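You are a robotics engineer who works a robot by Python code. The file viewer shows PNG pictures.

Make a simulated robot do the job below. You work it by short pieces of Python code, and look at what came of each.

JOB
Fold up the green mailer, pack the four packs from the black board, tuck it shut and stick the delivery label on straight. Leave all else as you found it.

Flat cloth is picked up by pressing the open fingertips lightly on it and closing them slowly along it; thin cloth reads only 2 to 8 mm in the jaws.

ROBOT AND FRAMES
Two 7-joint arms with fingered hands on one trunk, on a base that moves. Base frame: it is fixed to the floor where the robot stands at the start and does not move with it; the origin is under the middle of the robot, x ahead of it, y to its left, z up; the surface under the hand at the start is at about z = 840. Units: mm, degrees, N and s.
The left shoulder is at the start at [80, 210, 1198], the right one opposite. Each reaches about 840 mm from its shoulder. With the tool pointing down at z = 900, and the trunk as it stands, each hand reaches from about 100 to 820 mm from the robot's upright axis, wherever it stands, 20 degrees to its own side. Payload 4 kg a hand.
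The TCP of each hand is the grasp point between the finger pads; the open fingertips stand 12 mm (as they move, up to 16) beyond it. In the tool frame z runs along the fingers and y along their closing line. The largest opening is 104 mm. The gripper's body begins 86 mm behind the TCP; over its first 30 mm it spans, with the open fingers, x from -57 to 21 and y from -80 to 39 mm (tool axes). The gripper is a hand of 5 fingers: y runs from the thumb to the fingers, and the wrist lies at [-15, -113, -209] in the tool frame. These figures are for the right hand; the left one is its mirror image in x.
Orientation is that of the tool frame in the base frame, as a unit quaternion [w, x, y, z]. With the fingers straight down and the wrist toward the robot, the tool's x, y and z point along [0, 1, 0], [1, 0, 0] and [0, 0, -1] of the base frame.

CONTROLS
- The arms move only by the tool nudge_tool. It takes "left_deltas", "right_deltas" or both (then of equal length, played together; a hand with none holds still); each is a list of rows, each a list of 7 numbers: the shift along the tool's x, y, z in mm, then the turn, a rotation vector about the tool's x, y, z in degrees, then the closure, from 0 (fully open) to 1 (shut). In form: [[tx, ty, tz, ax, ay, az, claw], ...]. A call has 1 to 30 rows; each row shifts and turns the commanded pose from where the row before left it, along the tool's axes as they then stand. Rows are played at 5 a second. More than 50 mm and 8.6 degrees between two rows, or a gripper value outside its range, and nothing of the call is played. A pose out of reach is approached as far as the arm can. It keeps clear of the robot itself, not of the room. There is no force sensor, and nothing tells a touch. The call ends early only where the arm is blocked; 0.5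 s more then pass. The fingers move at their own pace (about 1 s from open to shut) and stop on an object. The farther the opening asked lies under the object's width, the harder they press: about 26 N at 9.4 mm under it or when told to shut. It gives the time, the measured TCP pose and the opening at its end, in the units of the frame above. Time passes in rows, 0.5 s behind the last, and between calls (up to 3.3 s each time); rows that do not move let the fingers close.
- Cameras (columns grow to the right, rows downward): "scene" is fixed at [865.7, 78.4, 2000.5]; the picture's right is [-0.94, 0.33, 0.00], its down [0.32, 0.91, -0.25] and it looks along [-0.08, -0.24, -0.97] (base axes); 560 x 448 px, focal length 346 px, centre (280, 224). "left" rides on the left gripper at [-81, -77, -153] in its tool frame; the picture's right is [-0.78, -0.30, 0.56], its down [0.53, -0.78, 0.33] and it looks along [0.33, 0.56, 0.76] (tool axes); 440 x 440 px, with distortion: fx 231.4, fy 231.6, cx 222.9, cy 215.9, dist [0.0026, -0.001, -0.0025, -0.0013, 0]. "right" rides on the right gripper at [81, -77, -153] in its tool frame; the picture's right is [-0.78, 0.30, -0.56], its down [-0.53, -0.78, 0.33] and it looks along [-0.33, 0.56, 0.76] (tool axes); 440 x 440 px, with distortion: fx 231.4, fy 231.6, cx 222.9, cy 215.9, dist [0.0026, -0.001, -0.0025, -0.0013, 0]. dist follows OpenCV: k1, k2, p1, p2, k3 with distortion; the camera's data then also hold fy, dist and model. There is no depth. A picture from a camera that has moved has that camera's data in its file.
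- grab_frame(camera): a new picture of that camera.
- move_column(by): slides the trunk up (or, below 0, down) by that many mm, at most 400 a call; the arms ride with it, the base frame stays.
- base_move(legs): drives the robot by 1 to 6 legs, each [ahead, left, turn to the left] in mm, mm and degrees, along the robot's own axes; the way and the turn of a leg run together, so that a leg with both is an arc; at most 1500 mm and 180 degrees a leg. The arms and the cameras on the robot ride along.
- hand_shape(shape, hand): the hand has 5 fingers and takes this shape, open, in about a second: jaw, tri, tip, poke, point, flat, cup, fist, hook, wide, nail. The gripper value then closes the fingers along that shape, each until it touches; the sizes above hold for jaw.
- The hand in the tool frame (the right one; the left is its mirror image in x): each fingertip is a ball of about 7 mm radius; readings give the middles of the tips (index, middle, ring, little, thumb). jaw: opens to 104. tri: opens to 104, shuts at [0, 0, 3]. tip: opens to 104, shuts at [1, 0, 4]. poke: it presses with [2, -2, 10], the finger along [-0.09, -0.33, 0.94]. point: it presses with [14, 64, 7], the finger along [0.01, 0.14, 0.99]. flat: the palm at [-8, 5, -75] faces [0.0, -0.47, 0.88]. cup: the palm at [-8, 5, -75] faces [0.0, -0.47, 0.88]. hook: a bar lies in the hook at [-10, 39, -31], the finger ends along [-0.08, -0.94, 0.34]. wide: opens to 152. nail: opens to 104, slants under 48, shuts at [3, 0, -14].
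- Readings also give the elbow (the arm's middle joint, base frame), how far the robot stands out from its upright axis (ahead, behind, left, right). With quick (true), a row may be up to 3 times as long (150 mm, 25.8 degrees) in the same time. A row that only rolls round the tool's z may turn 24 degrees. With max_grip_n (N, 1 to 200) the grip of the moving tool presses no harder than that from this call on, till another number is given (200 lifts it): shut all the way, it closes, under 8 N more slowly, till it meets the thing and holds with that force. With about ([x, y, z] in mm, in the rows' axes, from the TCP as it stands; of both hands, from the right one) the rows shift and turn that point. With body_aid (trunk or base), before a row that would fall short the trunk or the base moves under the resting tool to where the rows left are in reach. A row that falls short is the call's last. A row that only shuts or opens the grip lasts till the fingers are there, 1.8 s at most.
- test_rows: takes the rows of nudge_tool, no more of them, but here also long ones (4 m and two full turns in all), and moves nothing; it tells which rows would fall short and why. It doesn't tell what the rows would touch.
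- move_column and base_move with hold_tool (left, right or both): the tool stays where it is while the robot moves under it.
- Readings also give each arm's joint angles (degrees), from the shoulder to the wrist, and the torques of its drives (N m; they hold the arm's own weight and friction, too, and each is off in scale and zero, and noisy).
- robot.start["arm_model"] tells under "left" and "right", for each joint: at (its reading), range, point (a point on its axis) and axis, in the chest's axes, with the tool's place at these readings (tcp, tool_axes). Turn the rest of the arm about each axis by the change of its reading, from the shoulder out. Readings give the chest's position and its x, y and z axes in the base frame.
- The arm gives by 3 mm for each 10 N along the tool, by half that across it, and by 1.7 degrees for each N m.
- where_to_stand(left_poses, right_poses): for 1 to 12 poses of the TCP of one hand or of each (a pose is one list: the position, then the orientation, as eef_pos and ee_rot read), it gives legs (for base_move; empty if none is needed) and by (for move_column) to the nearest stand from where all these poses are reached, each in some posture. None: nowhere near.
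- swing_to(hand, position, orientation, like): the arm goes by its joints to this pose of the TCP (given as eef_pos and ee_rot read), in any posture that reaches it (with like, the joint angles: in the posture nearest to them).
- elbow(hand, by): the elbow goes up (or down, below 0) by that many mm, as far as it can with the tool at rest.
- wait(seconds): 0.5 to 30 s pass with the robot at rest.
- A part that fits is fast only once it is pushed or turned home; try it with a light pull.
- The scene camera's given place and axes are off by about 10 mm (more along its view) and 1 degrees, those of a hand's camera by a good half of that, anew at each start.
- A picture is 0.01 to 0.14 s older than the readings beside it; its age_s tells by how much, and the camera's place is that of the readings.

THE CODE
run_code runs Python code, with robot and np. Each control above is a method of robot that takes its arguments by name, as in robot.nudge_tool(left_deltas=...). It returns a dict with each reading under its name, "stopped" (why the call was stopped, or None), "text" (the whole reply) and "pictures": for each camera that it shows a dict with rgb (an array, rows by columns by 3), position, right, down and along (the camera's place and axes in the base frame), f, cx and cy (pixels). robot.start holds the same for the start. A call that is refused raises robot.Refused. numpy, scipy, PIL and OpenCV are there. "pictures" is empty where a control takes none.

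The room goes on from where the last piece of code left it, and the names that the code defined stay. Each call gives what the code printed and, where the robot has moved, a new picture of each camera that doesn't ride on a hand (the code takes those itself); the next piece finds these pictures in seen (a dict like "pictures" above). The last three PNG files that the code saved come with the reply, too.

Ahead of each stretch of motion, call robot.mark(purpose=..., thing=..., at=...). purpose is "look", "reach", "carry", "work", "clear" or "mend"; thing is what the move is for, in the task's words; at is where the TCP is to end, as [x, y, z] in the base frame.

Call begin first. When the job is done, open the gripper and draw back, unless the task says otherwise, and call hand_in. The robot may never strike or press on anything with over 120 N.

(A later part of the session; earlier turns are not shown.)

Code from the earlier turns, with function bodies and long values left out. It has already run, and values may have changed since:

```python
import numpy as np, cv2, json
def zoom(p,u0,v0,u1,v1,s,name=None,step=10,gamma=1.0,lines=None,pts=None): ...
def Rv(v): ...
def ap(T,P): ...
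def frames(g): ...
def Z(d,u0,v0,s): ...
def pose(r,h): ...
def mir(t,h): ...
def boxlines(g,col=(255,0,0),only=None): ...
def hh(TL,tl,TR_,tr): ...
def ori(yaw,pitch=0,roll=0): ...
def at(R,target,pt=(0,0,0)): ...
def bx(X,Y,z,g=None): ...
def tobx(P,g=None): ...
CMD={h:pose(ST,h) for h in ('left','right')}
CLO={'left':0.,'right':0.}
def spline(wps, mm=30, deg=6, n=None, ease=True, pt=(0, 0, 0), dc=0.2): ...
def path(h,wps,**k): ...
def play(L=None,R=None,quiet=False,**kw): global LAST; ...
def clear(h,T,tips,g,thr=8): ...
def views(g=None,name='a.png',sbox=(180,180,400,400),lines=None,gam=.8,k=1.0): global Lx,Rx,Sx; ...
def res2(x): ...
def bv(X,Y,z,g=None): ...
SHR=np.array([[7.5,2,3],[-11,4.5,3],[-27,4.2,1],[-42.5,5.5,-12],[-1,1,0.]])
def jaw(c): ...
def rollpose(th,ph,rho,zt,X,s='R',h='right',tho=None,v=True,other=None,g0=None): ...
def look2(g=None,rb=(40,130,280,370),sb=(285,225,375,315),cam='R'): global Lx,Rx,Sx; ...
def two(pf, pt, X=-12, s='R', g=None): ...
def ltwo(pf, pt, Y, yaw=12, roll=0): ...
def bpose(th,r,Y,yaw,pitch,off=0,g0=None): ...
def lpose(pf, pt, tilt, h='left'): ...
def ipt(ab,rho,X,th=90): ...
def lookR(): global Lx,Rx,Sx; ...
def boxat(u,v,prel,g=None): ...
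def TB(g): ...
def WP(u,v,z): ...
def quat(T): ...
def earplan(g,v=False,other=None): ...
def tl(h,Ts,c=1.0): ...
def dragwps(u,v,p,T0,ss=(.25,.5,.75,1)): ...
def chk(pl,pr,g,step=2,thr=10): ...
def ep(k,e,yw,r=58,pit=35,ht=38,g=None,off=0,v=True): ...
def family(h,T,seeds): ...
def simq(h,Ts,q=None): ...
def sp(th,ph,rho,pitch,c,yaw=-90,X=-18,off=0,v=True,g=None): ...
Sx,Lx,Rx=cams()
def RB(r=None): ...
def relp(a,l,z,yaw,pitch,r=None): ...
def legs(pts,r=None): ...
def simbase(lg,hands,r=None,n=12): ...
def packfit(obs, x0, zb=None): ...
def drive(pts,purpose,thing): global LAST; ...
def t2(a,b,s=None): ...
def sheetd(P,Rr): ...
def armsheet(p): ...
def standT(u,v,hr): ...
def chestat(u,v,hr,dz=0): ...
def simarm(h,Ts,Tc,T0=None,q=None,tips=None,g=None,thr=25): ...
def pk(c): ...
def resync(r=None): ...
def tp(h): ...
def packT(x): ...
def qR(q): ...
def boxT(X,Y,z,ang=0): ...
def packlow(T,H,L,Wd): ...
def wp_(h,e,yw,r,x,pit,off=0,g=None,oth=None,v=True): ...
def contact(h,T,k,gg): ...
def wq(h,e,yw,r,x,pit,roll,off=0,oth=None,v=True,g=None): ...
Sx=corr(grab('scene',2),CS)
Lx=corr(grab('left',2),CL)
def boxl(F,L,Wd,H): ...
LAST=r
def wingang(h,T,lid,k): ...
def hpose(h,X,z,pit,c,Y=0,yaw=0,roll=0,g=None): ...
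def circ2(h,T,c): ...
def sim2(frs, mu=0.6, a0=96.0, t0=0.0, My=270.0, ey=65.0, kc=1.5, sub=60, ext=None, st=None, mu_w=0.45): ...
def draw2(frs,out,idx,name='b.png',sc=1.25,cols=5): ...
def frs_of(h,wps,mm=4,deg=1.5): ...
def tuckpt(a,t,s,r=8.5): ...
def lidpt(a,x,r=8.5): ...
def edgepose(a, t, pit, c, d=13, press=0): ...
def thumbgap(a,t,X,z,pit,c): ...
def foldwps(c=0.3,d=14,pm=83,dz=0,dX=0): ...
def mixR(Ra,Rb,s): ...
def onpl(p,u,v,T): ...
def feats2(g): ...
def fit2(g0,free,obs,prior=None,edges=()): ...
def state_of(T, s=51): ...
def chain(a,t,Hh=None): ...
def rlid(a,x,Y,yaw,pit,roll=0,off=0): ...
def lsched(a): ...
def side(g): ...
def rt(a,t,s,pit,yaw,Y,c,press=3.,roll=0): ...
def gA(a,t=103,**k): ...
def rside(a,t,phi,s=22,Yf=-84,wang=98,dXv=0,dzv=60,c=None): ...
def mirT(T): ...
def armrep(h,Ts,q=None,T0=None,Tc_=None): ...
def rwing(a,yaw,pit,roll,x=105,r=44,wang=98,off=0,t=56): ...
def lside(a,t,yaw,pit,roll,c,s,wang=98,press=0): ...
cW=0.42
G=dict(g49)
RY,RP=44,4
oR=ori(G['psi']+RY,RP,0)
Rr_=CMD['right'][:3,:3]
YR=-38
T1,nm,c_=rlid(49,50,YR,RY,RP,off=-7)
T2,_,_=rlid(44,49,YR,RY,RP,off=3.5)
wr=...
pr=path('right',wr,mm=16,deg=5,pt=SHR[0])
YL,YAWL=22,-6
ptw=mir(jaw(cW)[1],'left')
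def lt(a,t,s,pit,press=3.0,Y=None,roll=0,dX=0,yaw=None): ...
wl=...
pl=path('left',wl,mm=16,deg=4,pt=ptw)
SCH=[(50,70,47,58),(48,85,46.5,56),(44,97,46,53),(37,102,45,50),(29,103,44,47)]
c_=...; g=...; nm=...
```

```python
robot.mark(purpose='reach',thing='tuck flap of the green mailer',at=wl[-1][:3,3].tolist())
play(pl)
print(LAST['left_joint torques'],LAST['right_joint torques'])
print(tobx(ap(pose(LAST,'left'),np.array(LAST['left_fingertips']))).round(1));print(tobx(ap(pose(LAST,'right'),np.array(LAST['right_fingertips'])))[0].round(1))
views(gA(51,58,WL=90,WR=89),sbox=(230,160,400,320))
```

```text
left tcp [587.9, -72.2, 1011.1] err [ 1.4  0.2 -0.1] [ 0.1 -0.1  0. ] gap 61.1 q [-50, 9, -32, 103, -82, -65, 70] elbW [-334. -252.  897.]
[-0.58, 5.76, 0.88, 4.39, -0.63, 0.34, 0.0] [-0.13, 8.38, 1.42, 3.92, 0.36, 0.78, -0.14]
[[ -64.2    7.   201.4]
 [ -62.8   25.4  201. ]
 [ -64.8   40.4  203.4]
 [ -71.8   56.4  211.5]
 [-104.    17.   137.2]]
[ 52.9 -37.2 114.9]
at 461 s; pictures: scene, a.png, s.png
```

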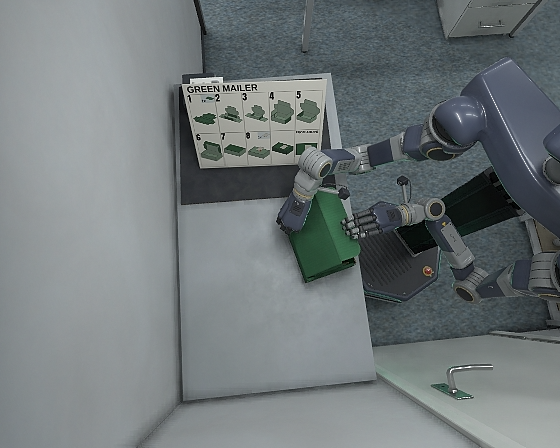

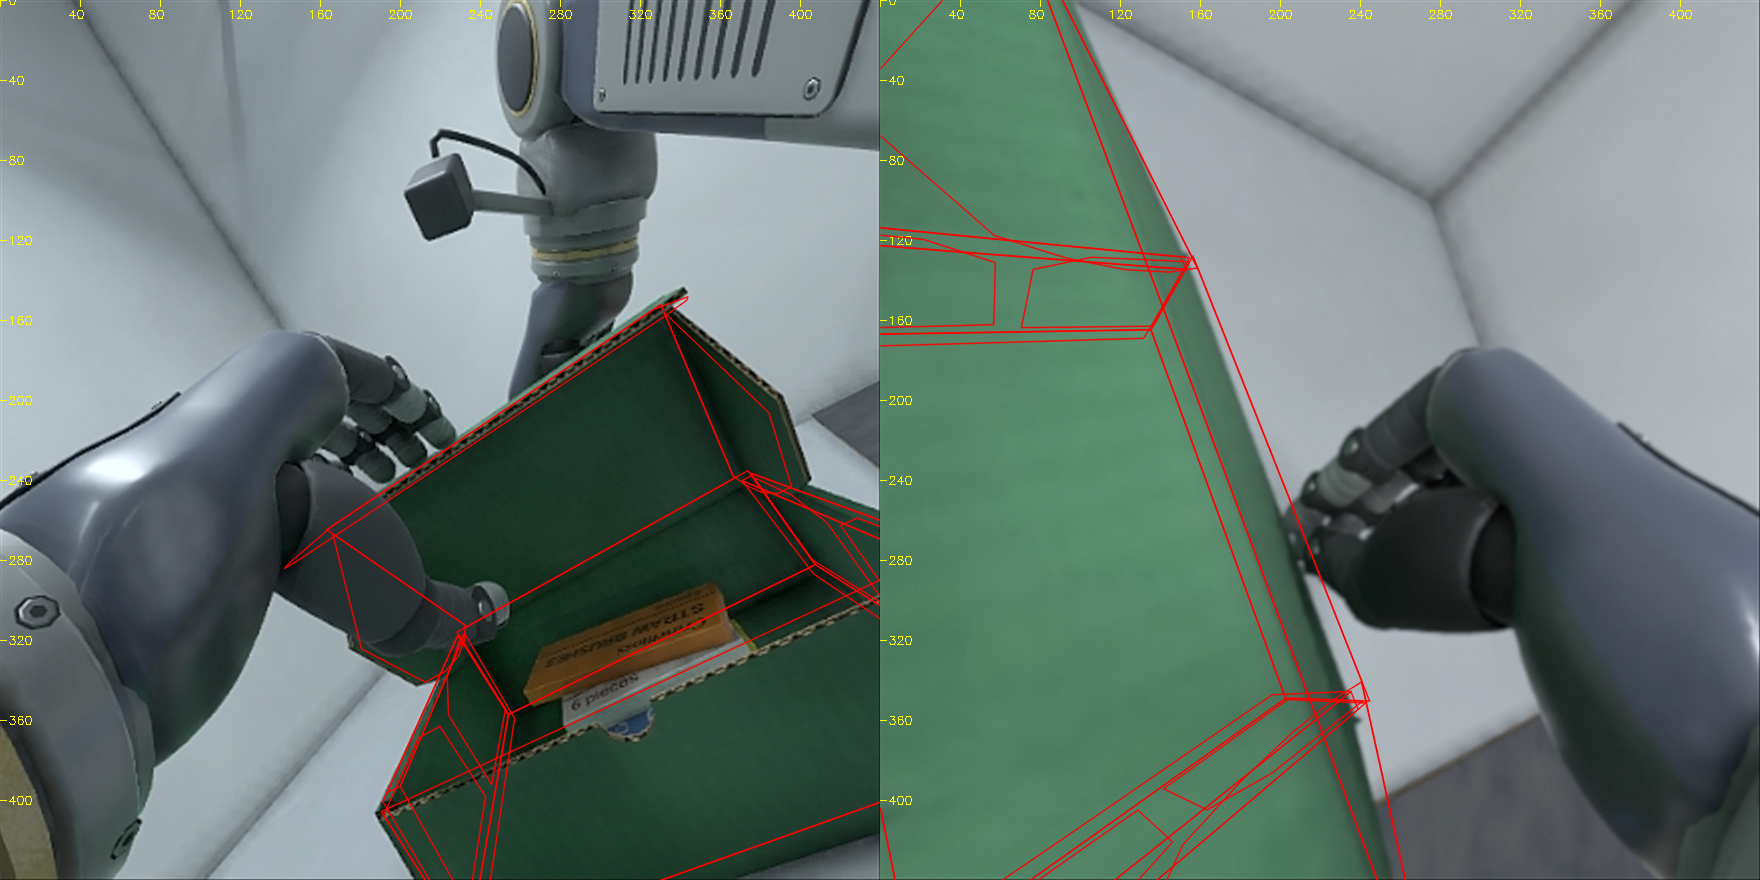

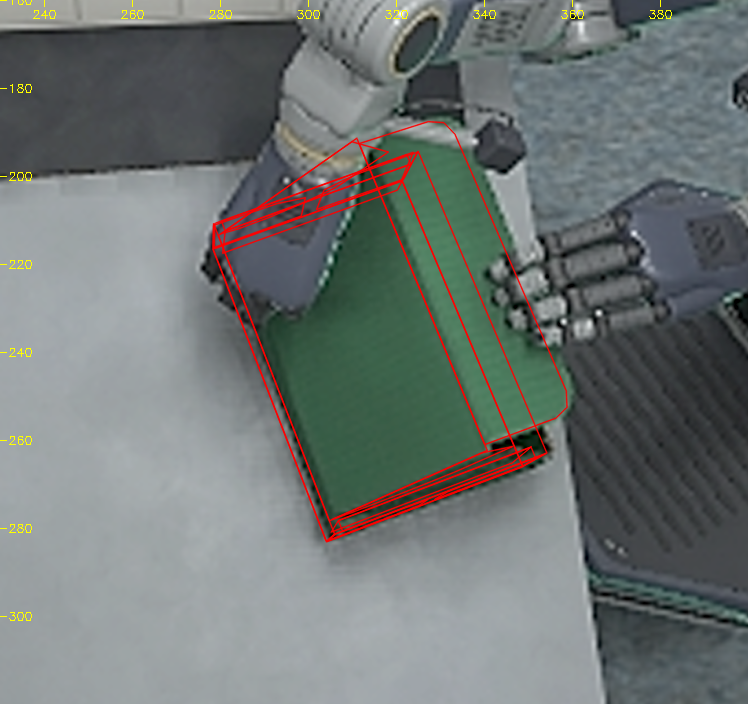

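```python
zoom(Lx,160,130,440,440,3.5,'b.png',step=20,gamma=.5)
zoom(Sx,270,175,375,295,8,'d.png',step=10,gamma=.7)
```

```text
at 461 s; pictures: b.png, d.png
```

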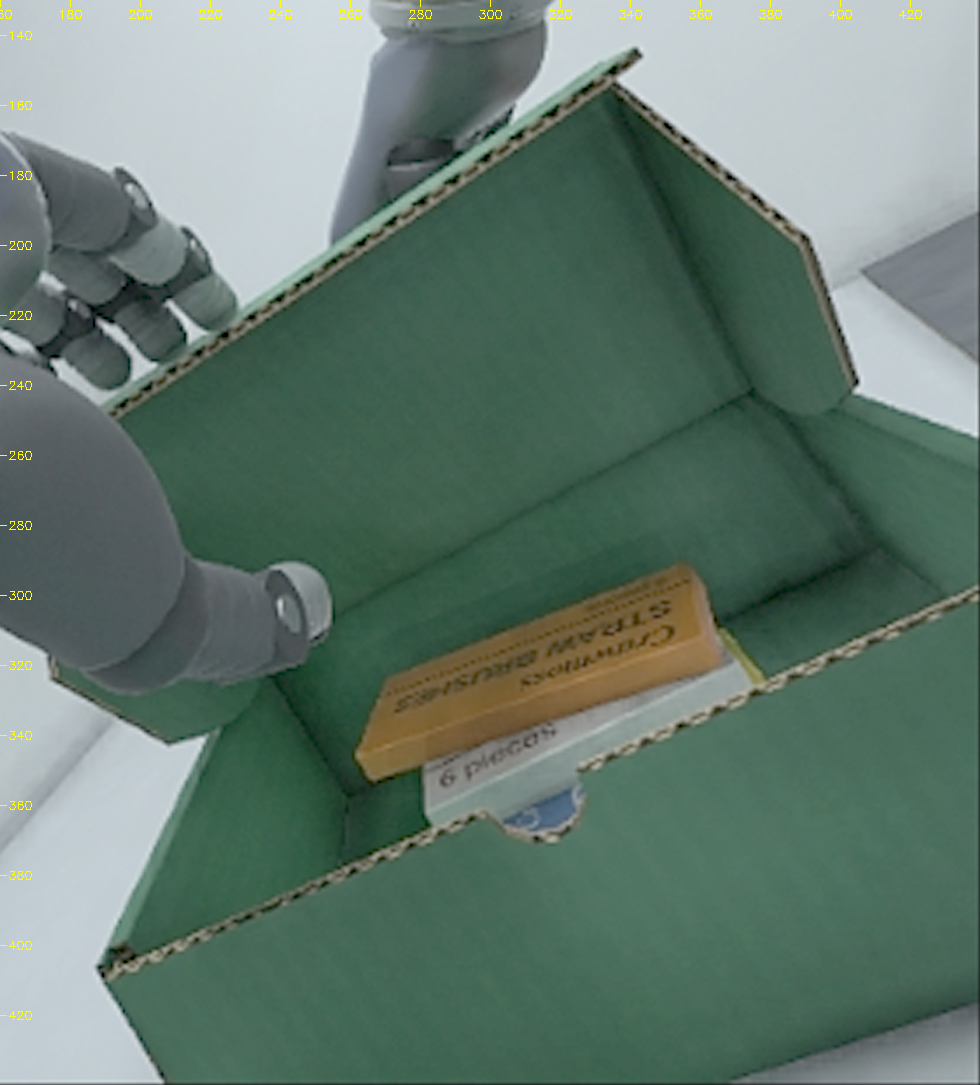

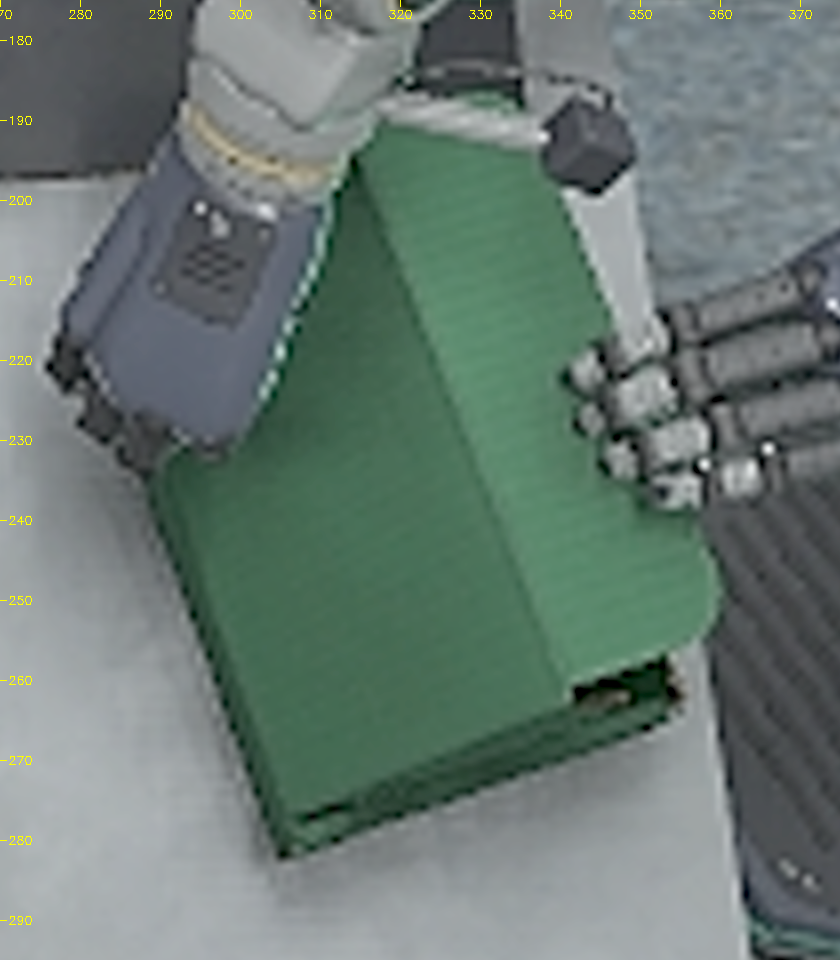

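```python
g=fit2(gA(51,58,WL=88,WR=87),['X','Y','psi','B','lid','tuck','WL','WR','F'],
 [(Sx,Z(dict(lfL=(572,706),ftL=(680,705),cBL=(284,858)),270,175,8)),
  (Lx,Z(dict(w1R=(805,237),w0R=(856,384),w0L=(167,742),w1L=(52,672),ftL=(103,974),nL=(485,816),nR=(581,768),lrR=(752,392),iBL=(348,795)),160,130,3.5))],
 edges=[(Lx,'tuck','Lt',(160+200/3.5,130+351/3.5)),(Lx,'tuck','Lt',(160+550/3.5,130+122/3.5)),(Lx,'F','Hf',(160+950/3.5,130+601/3.5)),(Rx,'tuck',None,(150,155)),(Rx,'tuck',None,(240,405)),(Lx,'F',None,(160+900/3.5,130+1025/3.5))],prior=dict(B=2,F=2,X=5,Y=3,psi=2))
side(g);print('shift',tobx([g['X'],g['Y'],840]).round(1));g61=g
print([ap(np.linalg.inv(frames(g)['lid']),P).round(1).tolist() for P,_,_ in tp('right')])
views(g,sbox=(230,160,400,320))
```

```text
X=666.9(0.6) Y=-87.3(0.6) psi=0.1(0.2) B=88.0(1.2) lid=38.4(1.6) tuck=62.3(1.3) WL=86.0(1.7) WR=84.1(1.1) F=89.1(0.7) rms 1.04 {'lrR': [-4.2, -3.1]}
{'H': [82.7, 75.8], 'E': [-8.7, 199.8], 'tip': [-73.0, 190.0], 'Ftop': [-81.2, 72.7]} alpha 53.6
[[46.9, 7.0, -8.7], [45.9, 25.4, -8.2], [47.8, 40.4, -10.9], [53.8, 56.3, -20.0]]
shift [-7.9 -1.   0. ]
[[44.1, -35.2, -6.1], [37.4, -48.6, -14.1], [32.7, -59.2, -26.5], [37.9, -69.1, -42.8], [44.3, -44.3, -7.1]]
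at 461 s; pictures: a.png, s.png
```

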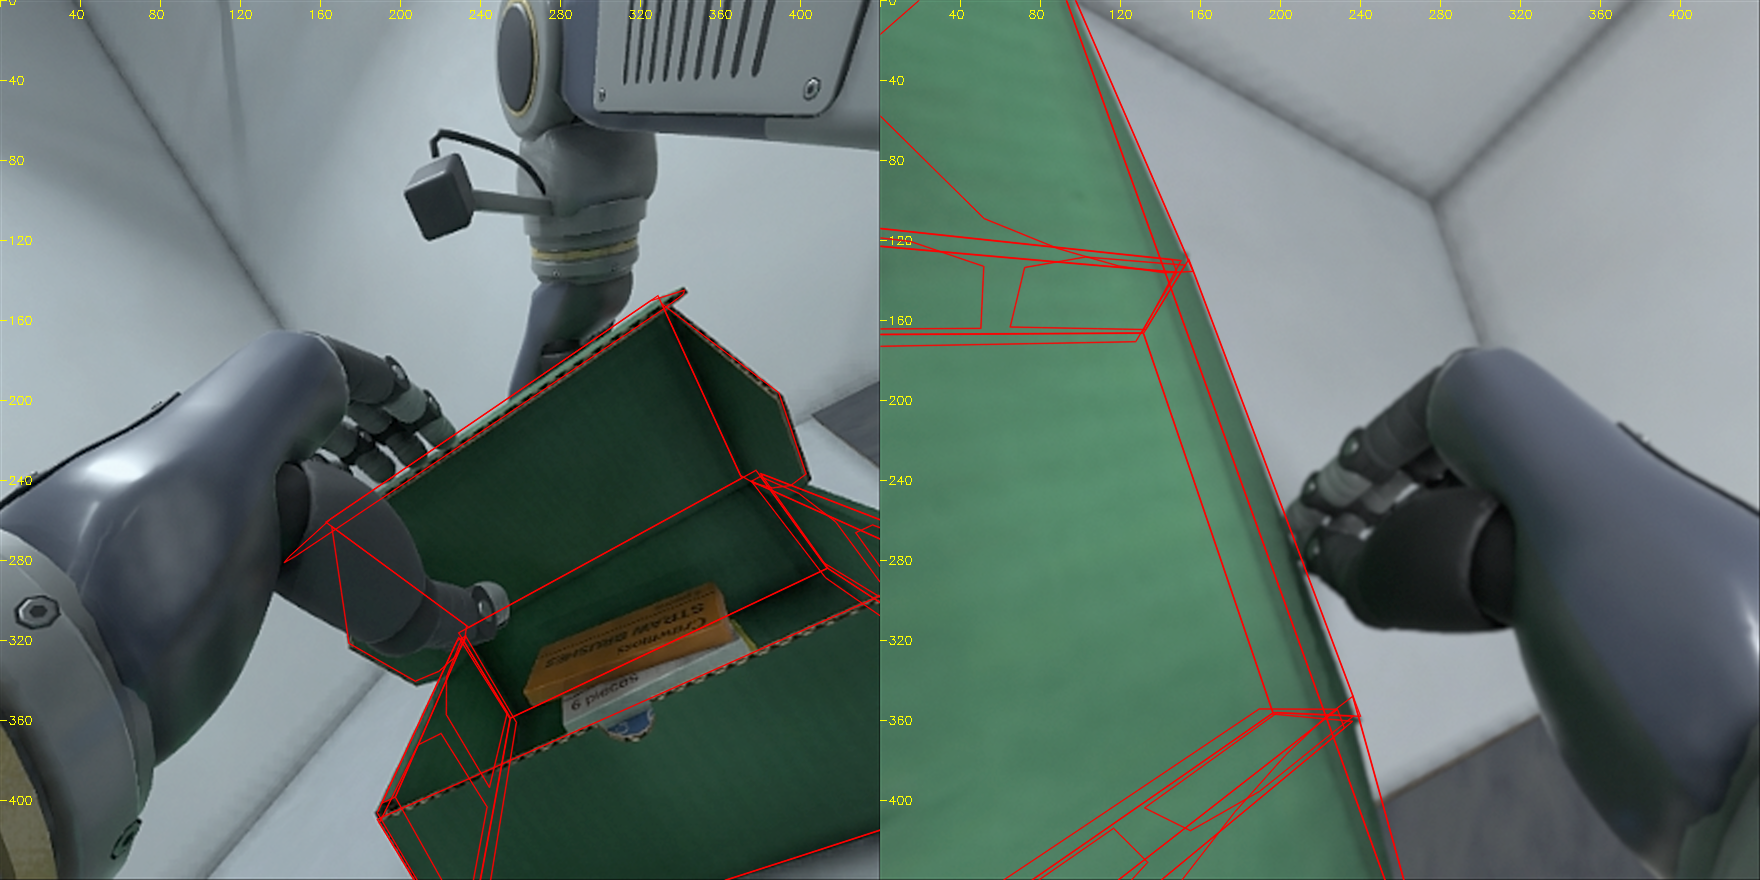

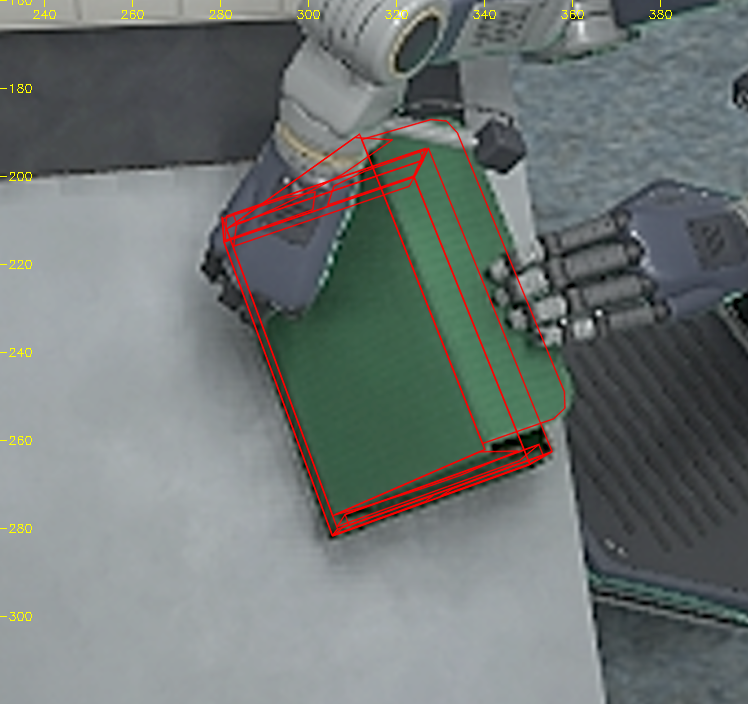

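```python
G=dict(g61);G.update(X=668.8,psi=0.3,B=89.,F=88.);GB=dict(G);HG=np.array([81.4,75.8])
SCH=[(51.5,72,48,58),(49,86,47.5,56),(44,97,47,53),(37,102,46,50),(30,103.5,45,47)]
TLs=[lt(*s,press=3.5) for s in SCH]
TRs=[rlid(s[0],46,-36.5,RY+.8,RP,off=6.3)[0] for s in SCH]
print(tobx(ap(CMD['right'],SHR[0])).round(1),[tobx(ap(T,SHR[0])).round(1).tolist() for T in TRs])
print(tobx(ap(CMD['left'],ptw)).round(1),[tobx(ap(T,ptw)).round(1).tolist() for T in TLs])
def pair(TLs,TRs,ns,cl=None):
    pl=[];pr=[];a,b=CMD['left'],CMD['right']
    for A,B,n in zip(TLs,TRs,ns):
        pl+=spline([(a,cl or CLO['left']),(A,cl or CLO['left'])],n=n,ease=False,pt=ptw);pr+=spline([(b,CLO['right']),(B,CLO['right'])],n=n,ease=False,pt=SHR[0]);a,b=A,B
    return pl,pr
pl,pr=pair(TLs,TRs,[3,3,3,3,4])
robot.mark(purpose='work',thing='tuck flap of the green mailer (tuck it in)',at=lt(18,103,44,45)[:3,3].tolist())
play(pl,pr)
print(LAST['left_joint torques'],LAST['right_joint torques'])
print(tobx(ap(pose(LAST,'left'),np.array(LAST['left_fingertips']))).round(1));print(tobx(ap(pose(LAST,'right'),np.array(LAST['right_fingertips'])))[0].round(1))
views(gA(30,103),sbox=(230,160,400,320))
```

```text
[ 56.2 -36.2 114.5] [[55.7, -36.5, 114.1], [54.0, -36.5, 113.0], [50.9, -36.5, 110.4], [46.9, -36.5, 106.5], [43.4, -36.5, 102.1]]
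[-58.7  24.2 201. ] [[-61.2, 22.0, 184.2], [-60.6, 22.0, 167.4], [-61.7, 22.0, 148.3], [-65.6, 22.0, 128.9], [-69.5, 22.0, 111.1]]
left tcp [568.9, -72.7, 927.1] err [-1.   1.1  0.5] [ 0.3 -0.2 -0. ] gap 60.9 q [-50, 4, -32, 99, -75, -67, 73] elbW [-352. -248.  898.]
right tcp [718.3, -129.7, 946.8] err [2.1 0.7 1.9] [ 0.2 -0.  -0.2] gap 0.1 q [48, 31, -32, 108, 46, -97, -26] elbW [ -48. -685.  931.]
[-0.15, 5.83, 1.27, 4.48, -0.72, 0.26, -0.03] [-0.18, 6.94, 0.89, 3.21, 0.34, 0.27, -0.11]
[[ -72.3    6.   111.1]
 [ -70.3   24.2  111.7]
 [ -71.7   39.1  114.8]
 [ -76.9   54.9  124.6]
 [-123.7   17.4   57.5]]
[ 46.6 -36.5 102.8]
at 465 s; pictures: scene, a.png, s.png
```

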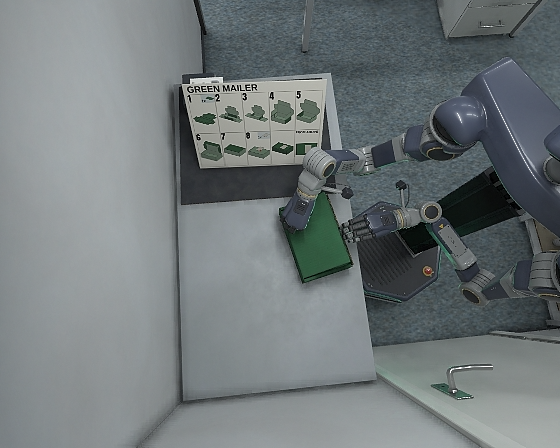

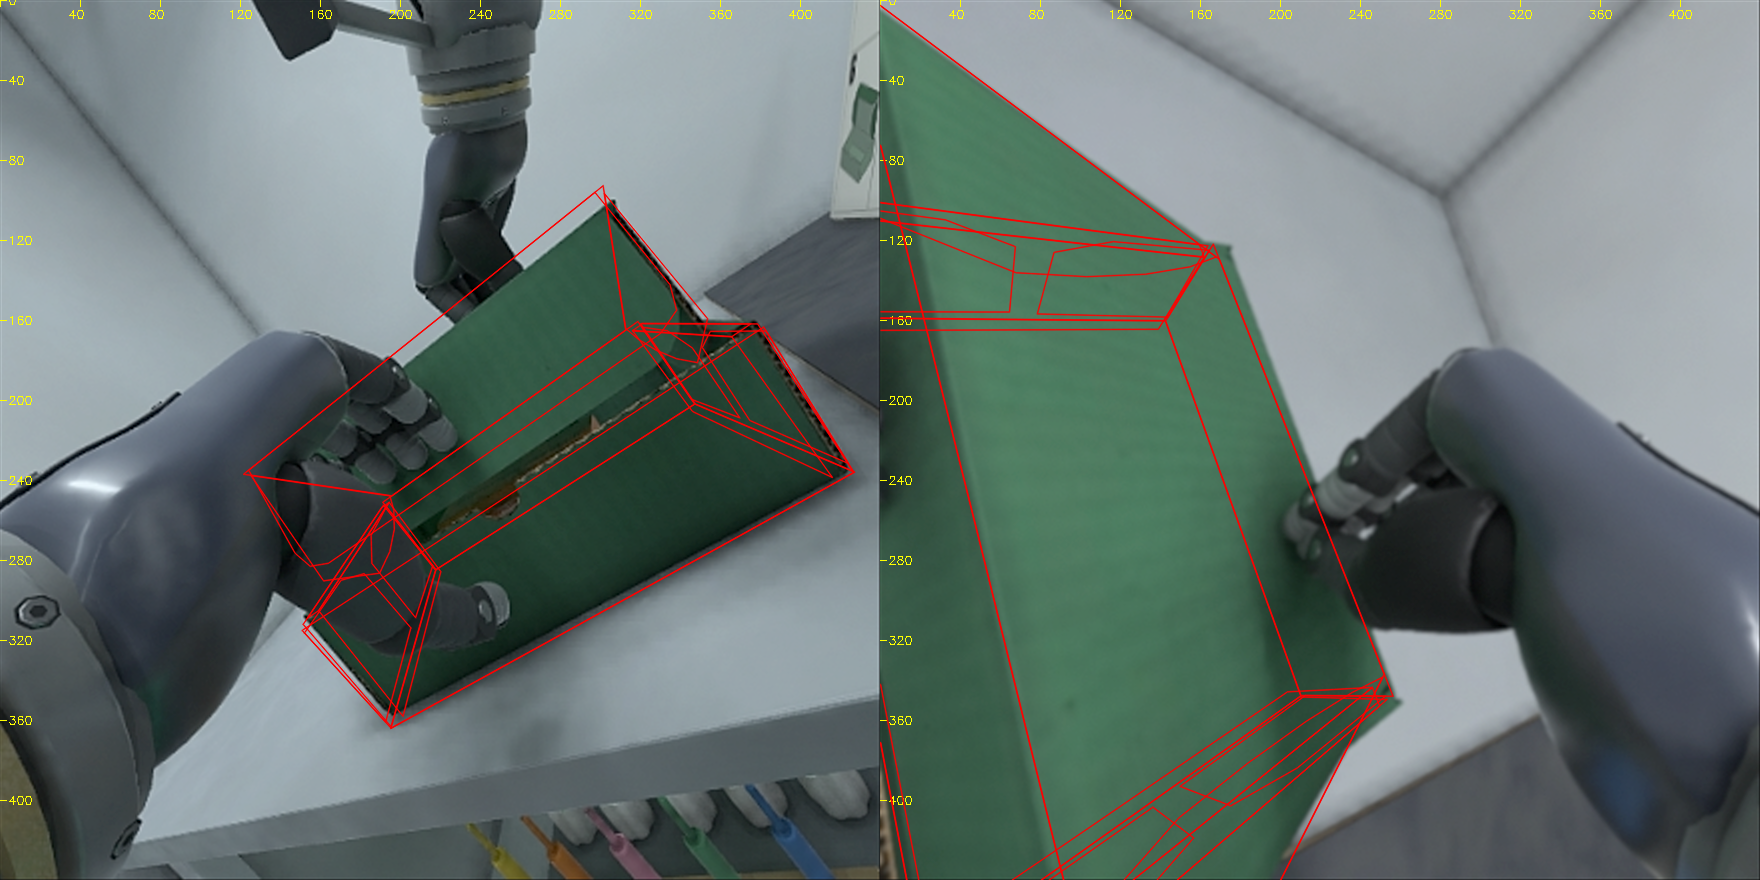

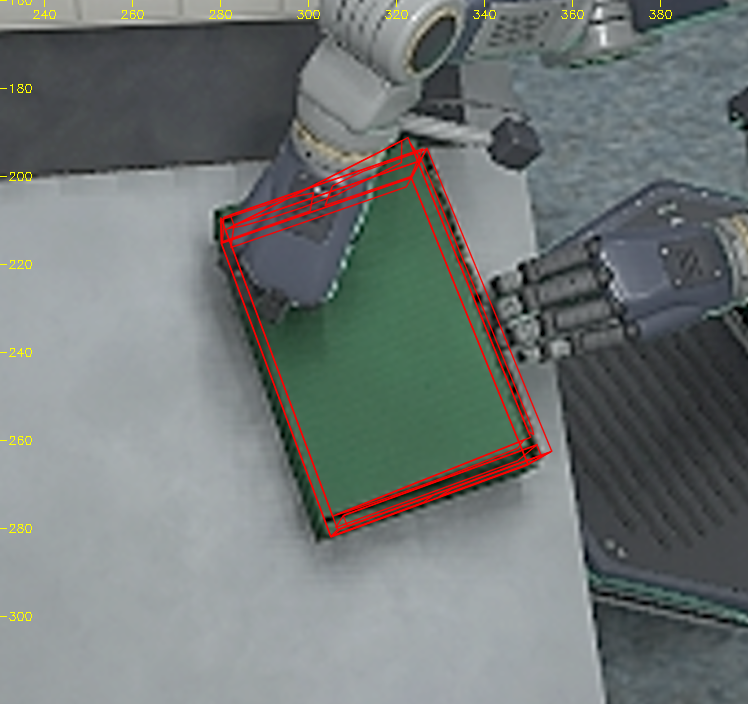

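```python
zoom(Lx,140,80,440,380,3.5,'b.png',step=20,gamma=.5)
zoom(Lx,280,90,400,210,8,'c.png',step=20,gamma=.45)
zoom(Sx,270,175,375,295,8,'d.png',step=10,gamma=.7)
```

```text
at 465 s; pictures: b.png, c.png, d.png
```

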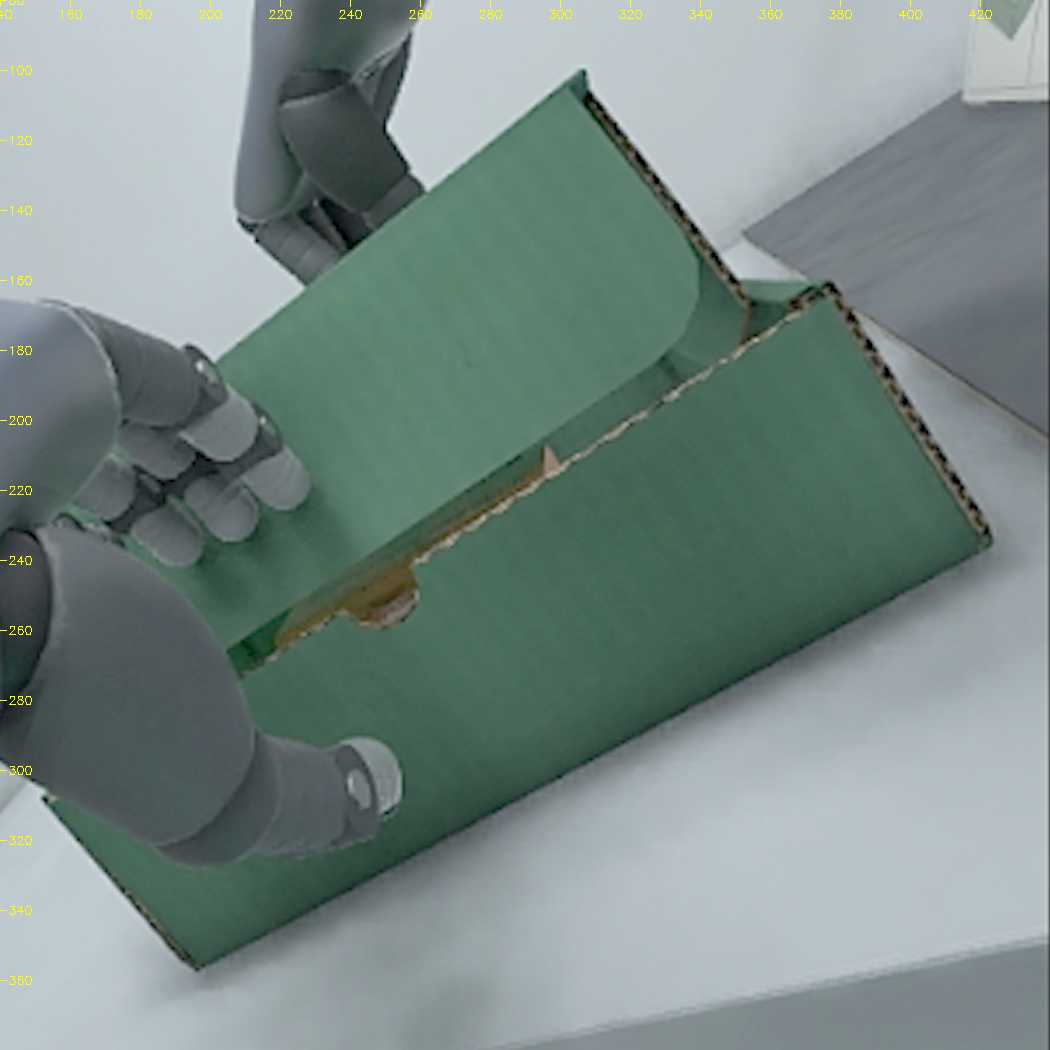

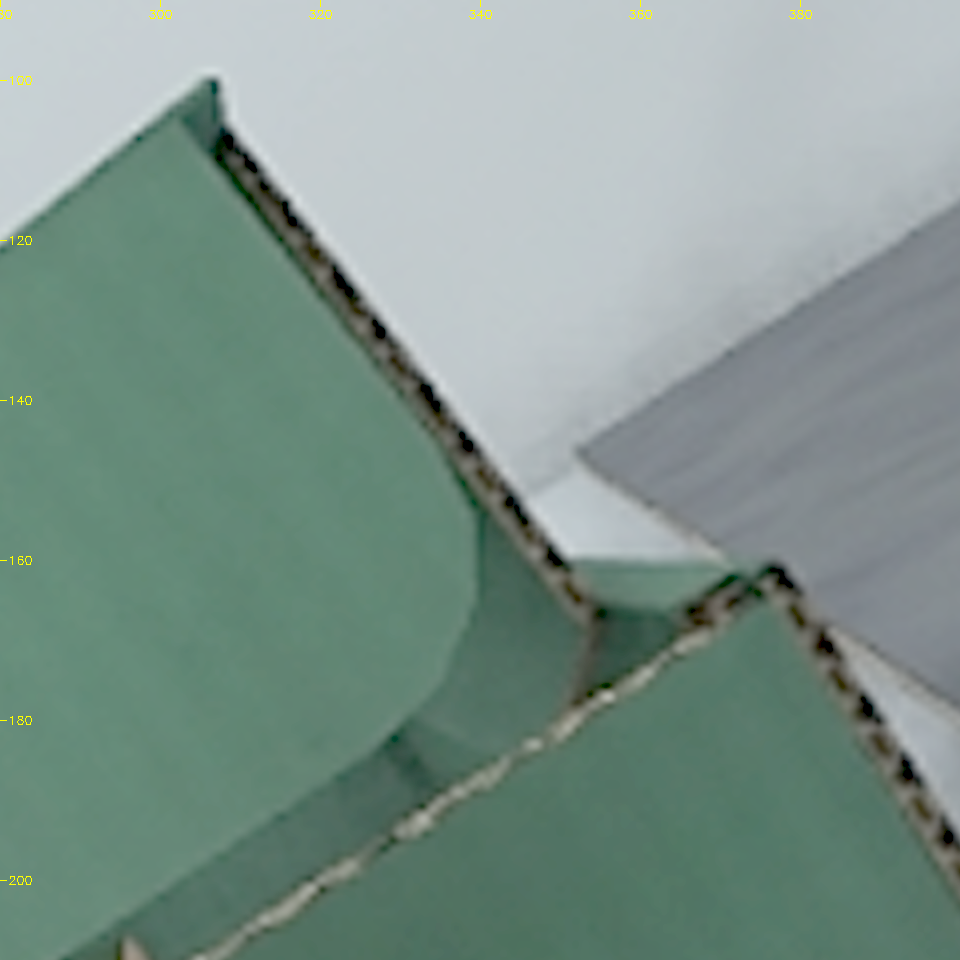

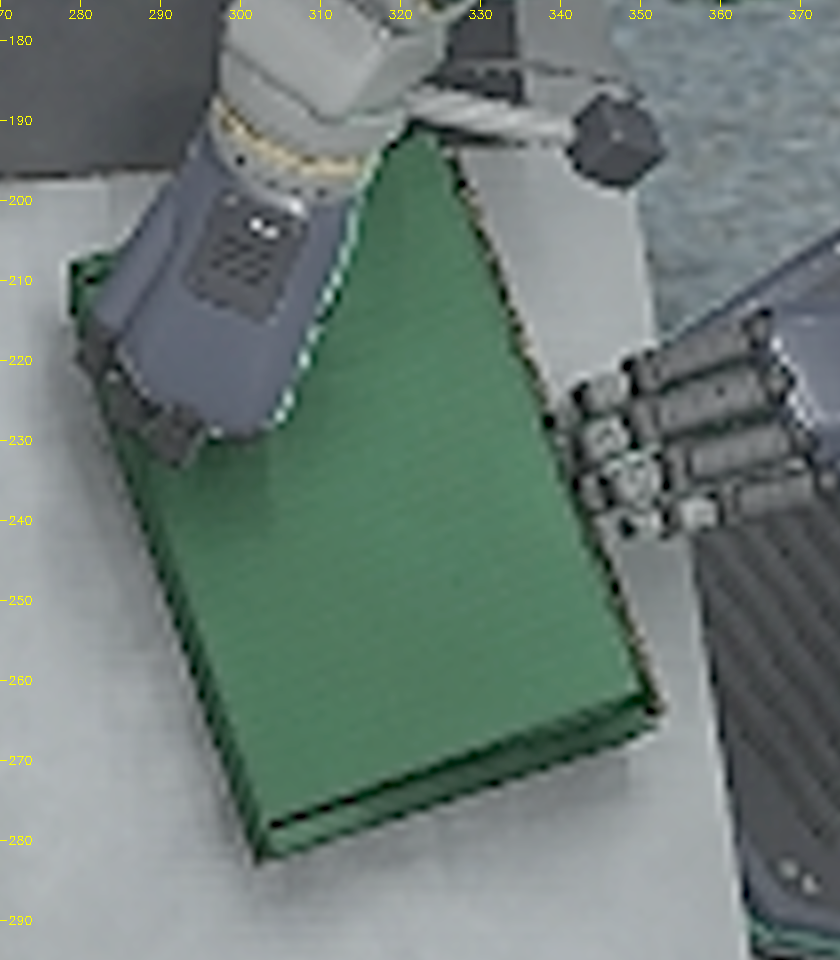

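```python
g=fit2(gA(28,100,WL=88,WR=87,X=675.),['X','Y','psi','B','lid','tuck','WR','F'],
 [(Sx,Z(dict(lfL=(637,692),ftL=(660,712),cBL=(260,860)),270,175,8)),
  (Lx,Z(dict(lfR=(584,70),w1R=(752,305),ftL=(45,800),nL=(343,613),nR=(415,565),cFL=(197,968),cFR=(990,540),ftR=(822,292)),140,80,3.5))],
 edges=[(Lx,'tuck','Lt',(140+260/3.5,80+631/3.5)),(Lx,'tuck','Lt',(140+640/3.5,80+375/3.5)),(Lx,'tuck',None,(140+300/3.5,80+296/3.5)),(Rx,'tuck',None,(40,225)),(Rx,'tuck',None,(80,415)),(Rx,'lid',None,(195,178))],prior=dict(B=2,F=2,X=5,Y=3,psi=2))
side(g);print('shift',tobx([g['X'],g['Y'],840]).round(1));g65=g
print([ap(np.linalg.inv(frames(g)['lid']),P).round(1).tolist() for P,_,_ in tp('right')])
print([tobx(P,g).round(1).tolist() for P,_,_ in tp('left')])
zoom(Lx,140,80,440,380,3.5,'b.png',step=20,gamma=.5,lines=boxlines(g,only=['F','tuck','lid','WR']))
```

```text
X=675.2(0.9) Y=-87.2(0.5) psi=-1.0(0.2) B=89.3(0.8) lid=64.6(0.9) tuck=101.9(30.0) WR=87.1(1.3) F=88.9(1.0) rms 0.76 {}
{'H': [81.0, 75.8], 'E': [-57.4, 143.6], 'tip': [-73.3, 80.6], 'Ftop': [-81.4, 72.7]} alpha 26.1
[[36.8, 4.1, -12.8], [35.9, 22.4, -11.4], [33.3, 37.2, -13.9], [25.1, 52.9, -21.7]]
shift [6.4 0.1 0. ]
[[47.8, -35.7, -6.6], [36.5, -47.5, -12.1], [26.2, -58.4, -21.6], [22.9, -68.0, -37.5], [46.8, -44.0, -11.2]]
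[[-78.8, 4.1, 111.1], [-77.2, 22.4, 111.7], [-79.0, 37.2, 114.8], [-84.6, 52.9, 124.6], [-130.5, 14.3, 57.5]]
at 465 s; pictures: b.png
```

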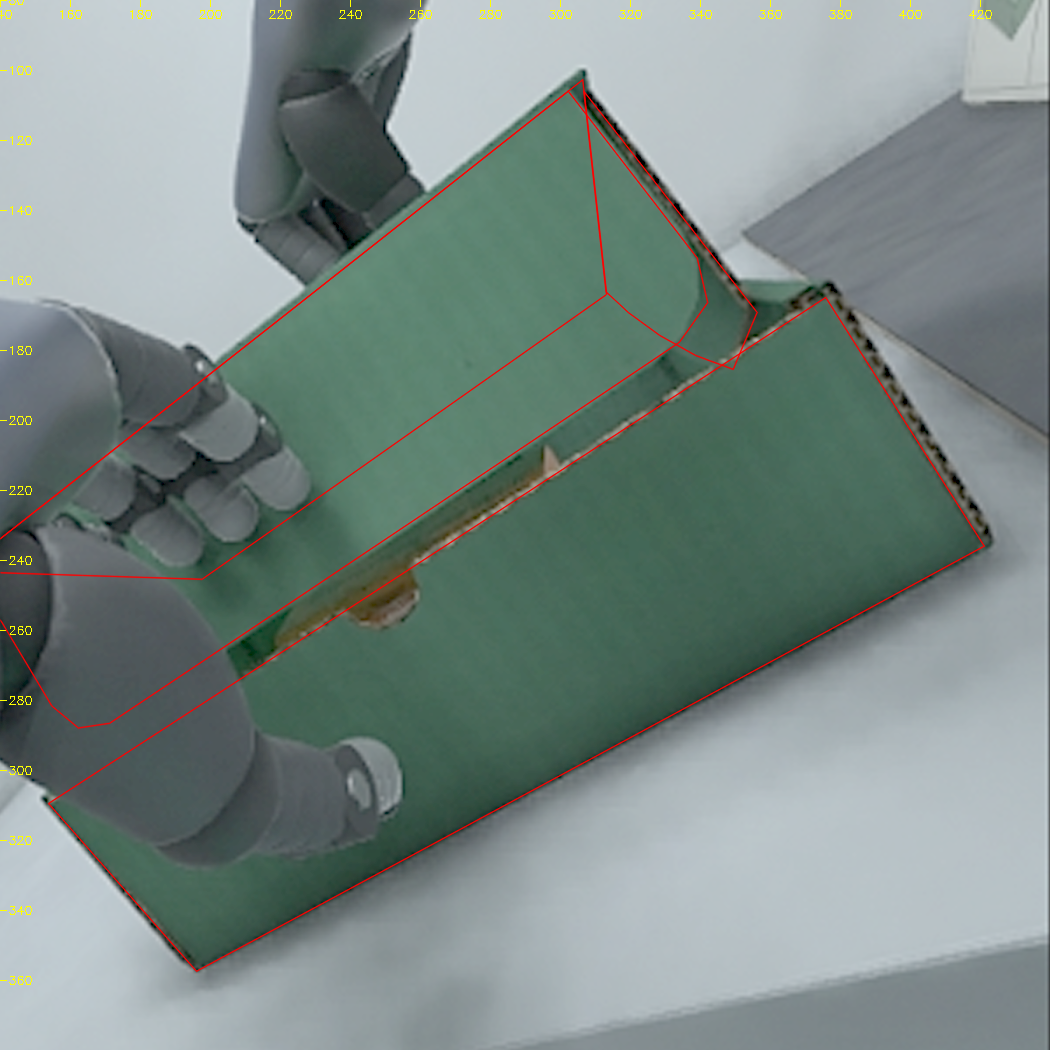

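```python
G=dict(g65);GB=dict(G);HG=np.array([81.0,75.8])
l0=tobx(ap(CMD['left'],ptw));r0=tobx(ap(CMD['right'],SHR[0]));print(l0.round(1),r0.round(1))
RL=CMD['left'][:3,:3];RR=CMD['right'][:3,:3]
def Lp(X,z,dp=0): return at(Rv(bv(0,dp,0))@RL,bx(X,l0[1],z),ptw)
def Rp(X,z): return at(RR,bx(X,r0[1],z),SHR[0])
def rarc(a,x=47.8,n=6.5): X,z=lidpt(a,x,n);return np.array([X,z])
base=np.array([r0[0],r0[2]])-rarc(26.1)+[-1.5,-2.8];print(base)
TLs=[Lp(-70.8,110.6),Lp(-71.5,102,1),Lp(-73.5,88.5,2)]
TRs=[Rp(*(rarc(a)+base)) for a in (26,23,18)]
pl,pr=pair(TLs,TRs,[3,2,4])
play(pl,pr)
print(LAST['left_joint torques'],LAST['right_joint torques'])
print(tobx(ap(pose(LAST,'left'),np.array(LAST['left_fingertips']))).round(1));print(tobx(ap(pose(LAST,'right'),np.array(LAST['right_fingertips'])))[0].round(1))
views(gA(18,101),sbox=(230,160,400,320))
zoom(Lx,140,80,440,380,3.5,'b.png',step=20,gamma=.5)
```

```text
[-76.4  20.2 111.1] [ 37.9 -35.7 102.1]
[-4.57430568 -3.41524142]
left tcp [570.6, -72.8, 903.3] err [-1.4  1.  -1.8] [-0.2 -0.3 -0.2] gap 60.1 q [-50, 4, -32, 97, -74, -65, 75] elbW [-357. -241.  901.]
right tcp [713.5, -131.3, 940.8] err [ 2.2 -1.   4.6] [ 0.3 -0.4 -0.4] gap 0.1 q [49, 29, -32, 109, 45, -96, -28] elbW [ -57. -683.  927.]
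[0.21, 6.99, 2.06, 5.13, -1.08, 0.33, -0.01] [-0.37, 4.28, -0.22, 2.78, 0.3, -0.74, -0.11]
[[ -75.8    4.9   88.5]
 [ -74.9   20.9   86.6]
 [ -76.4   37.3   89.9]
 [ -81.5   53.1   99.7]
 [-129.7   14.    34.5]]
[ 36.8 -39.   97. ]
at 467 s; pictures: scene, a.png, s.png, b.png
```

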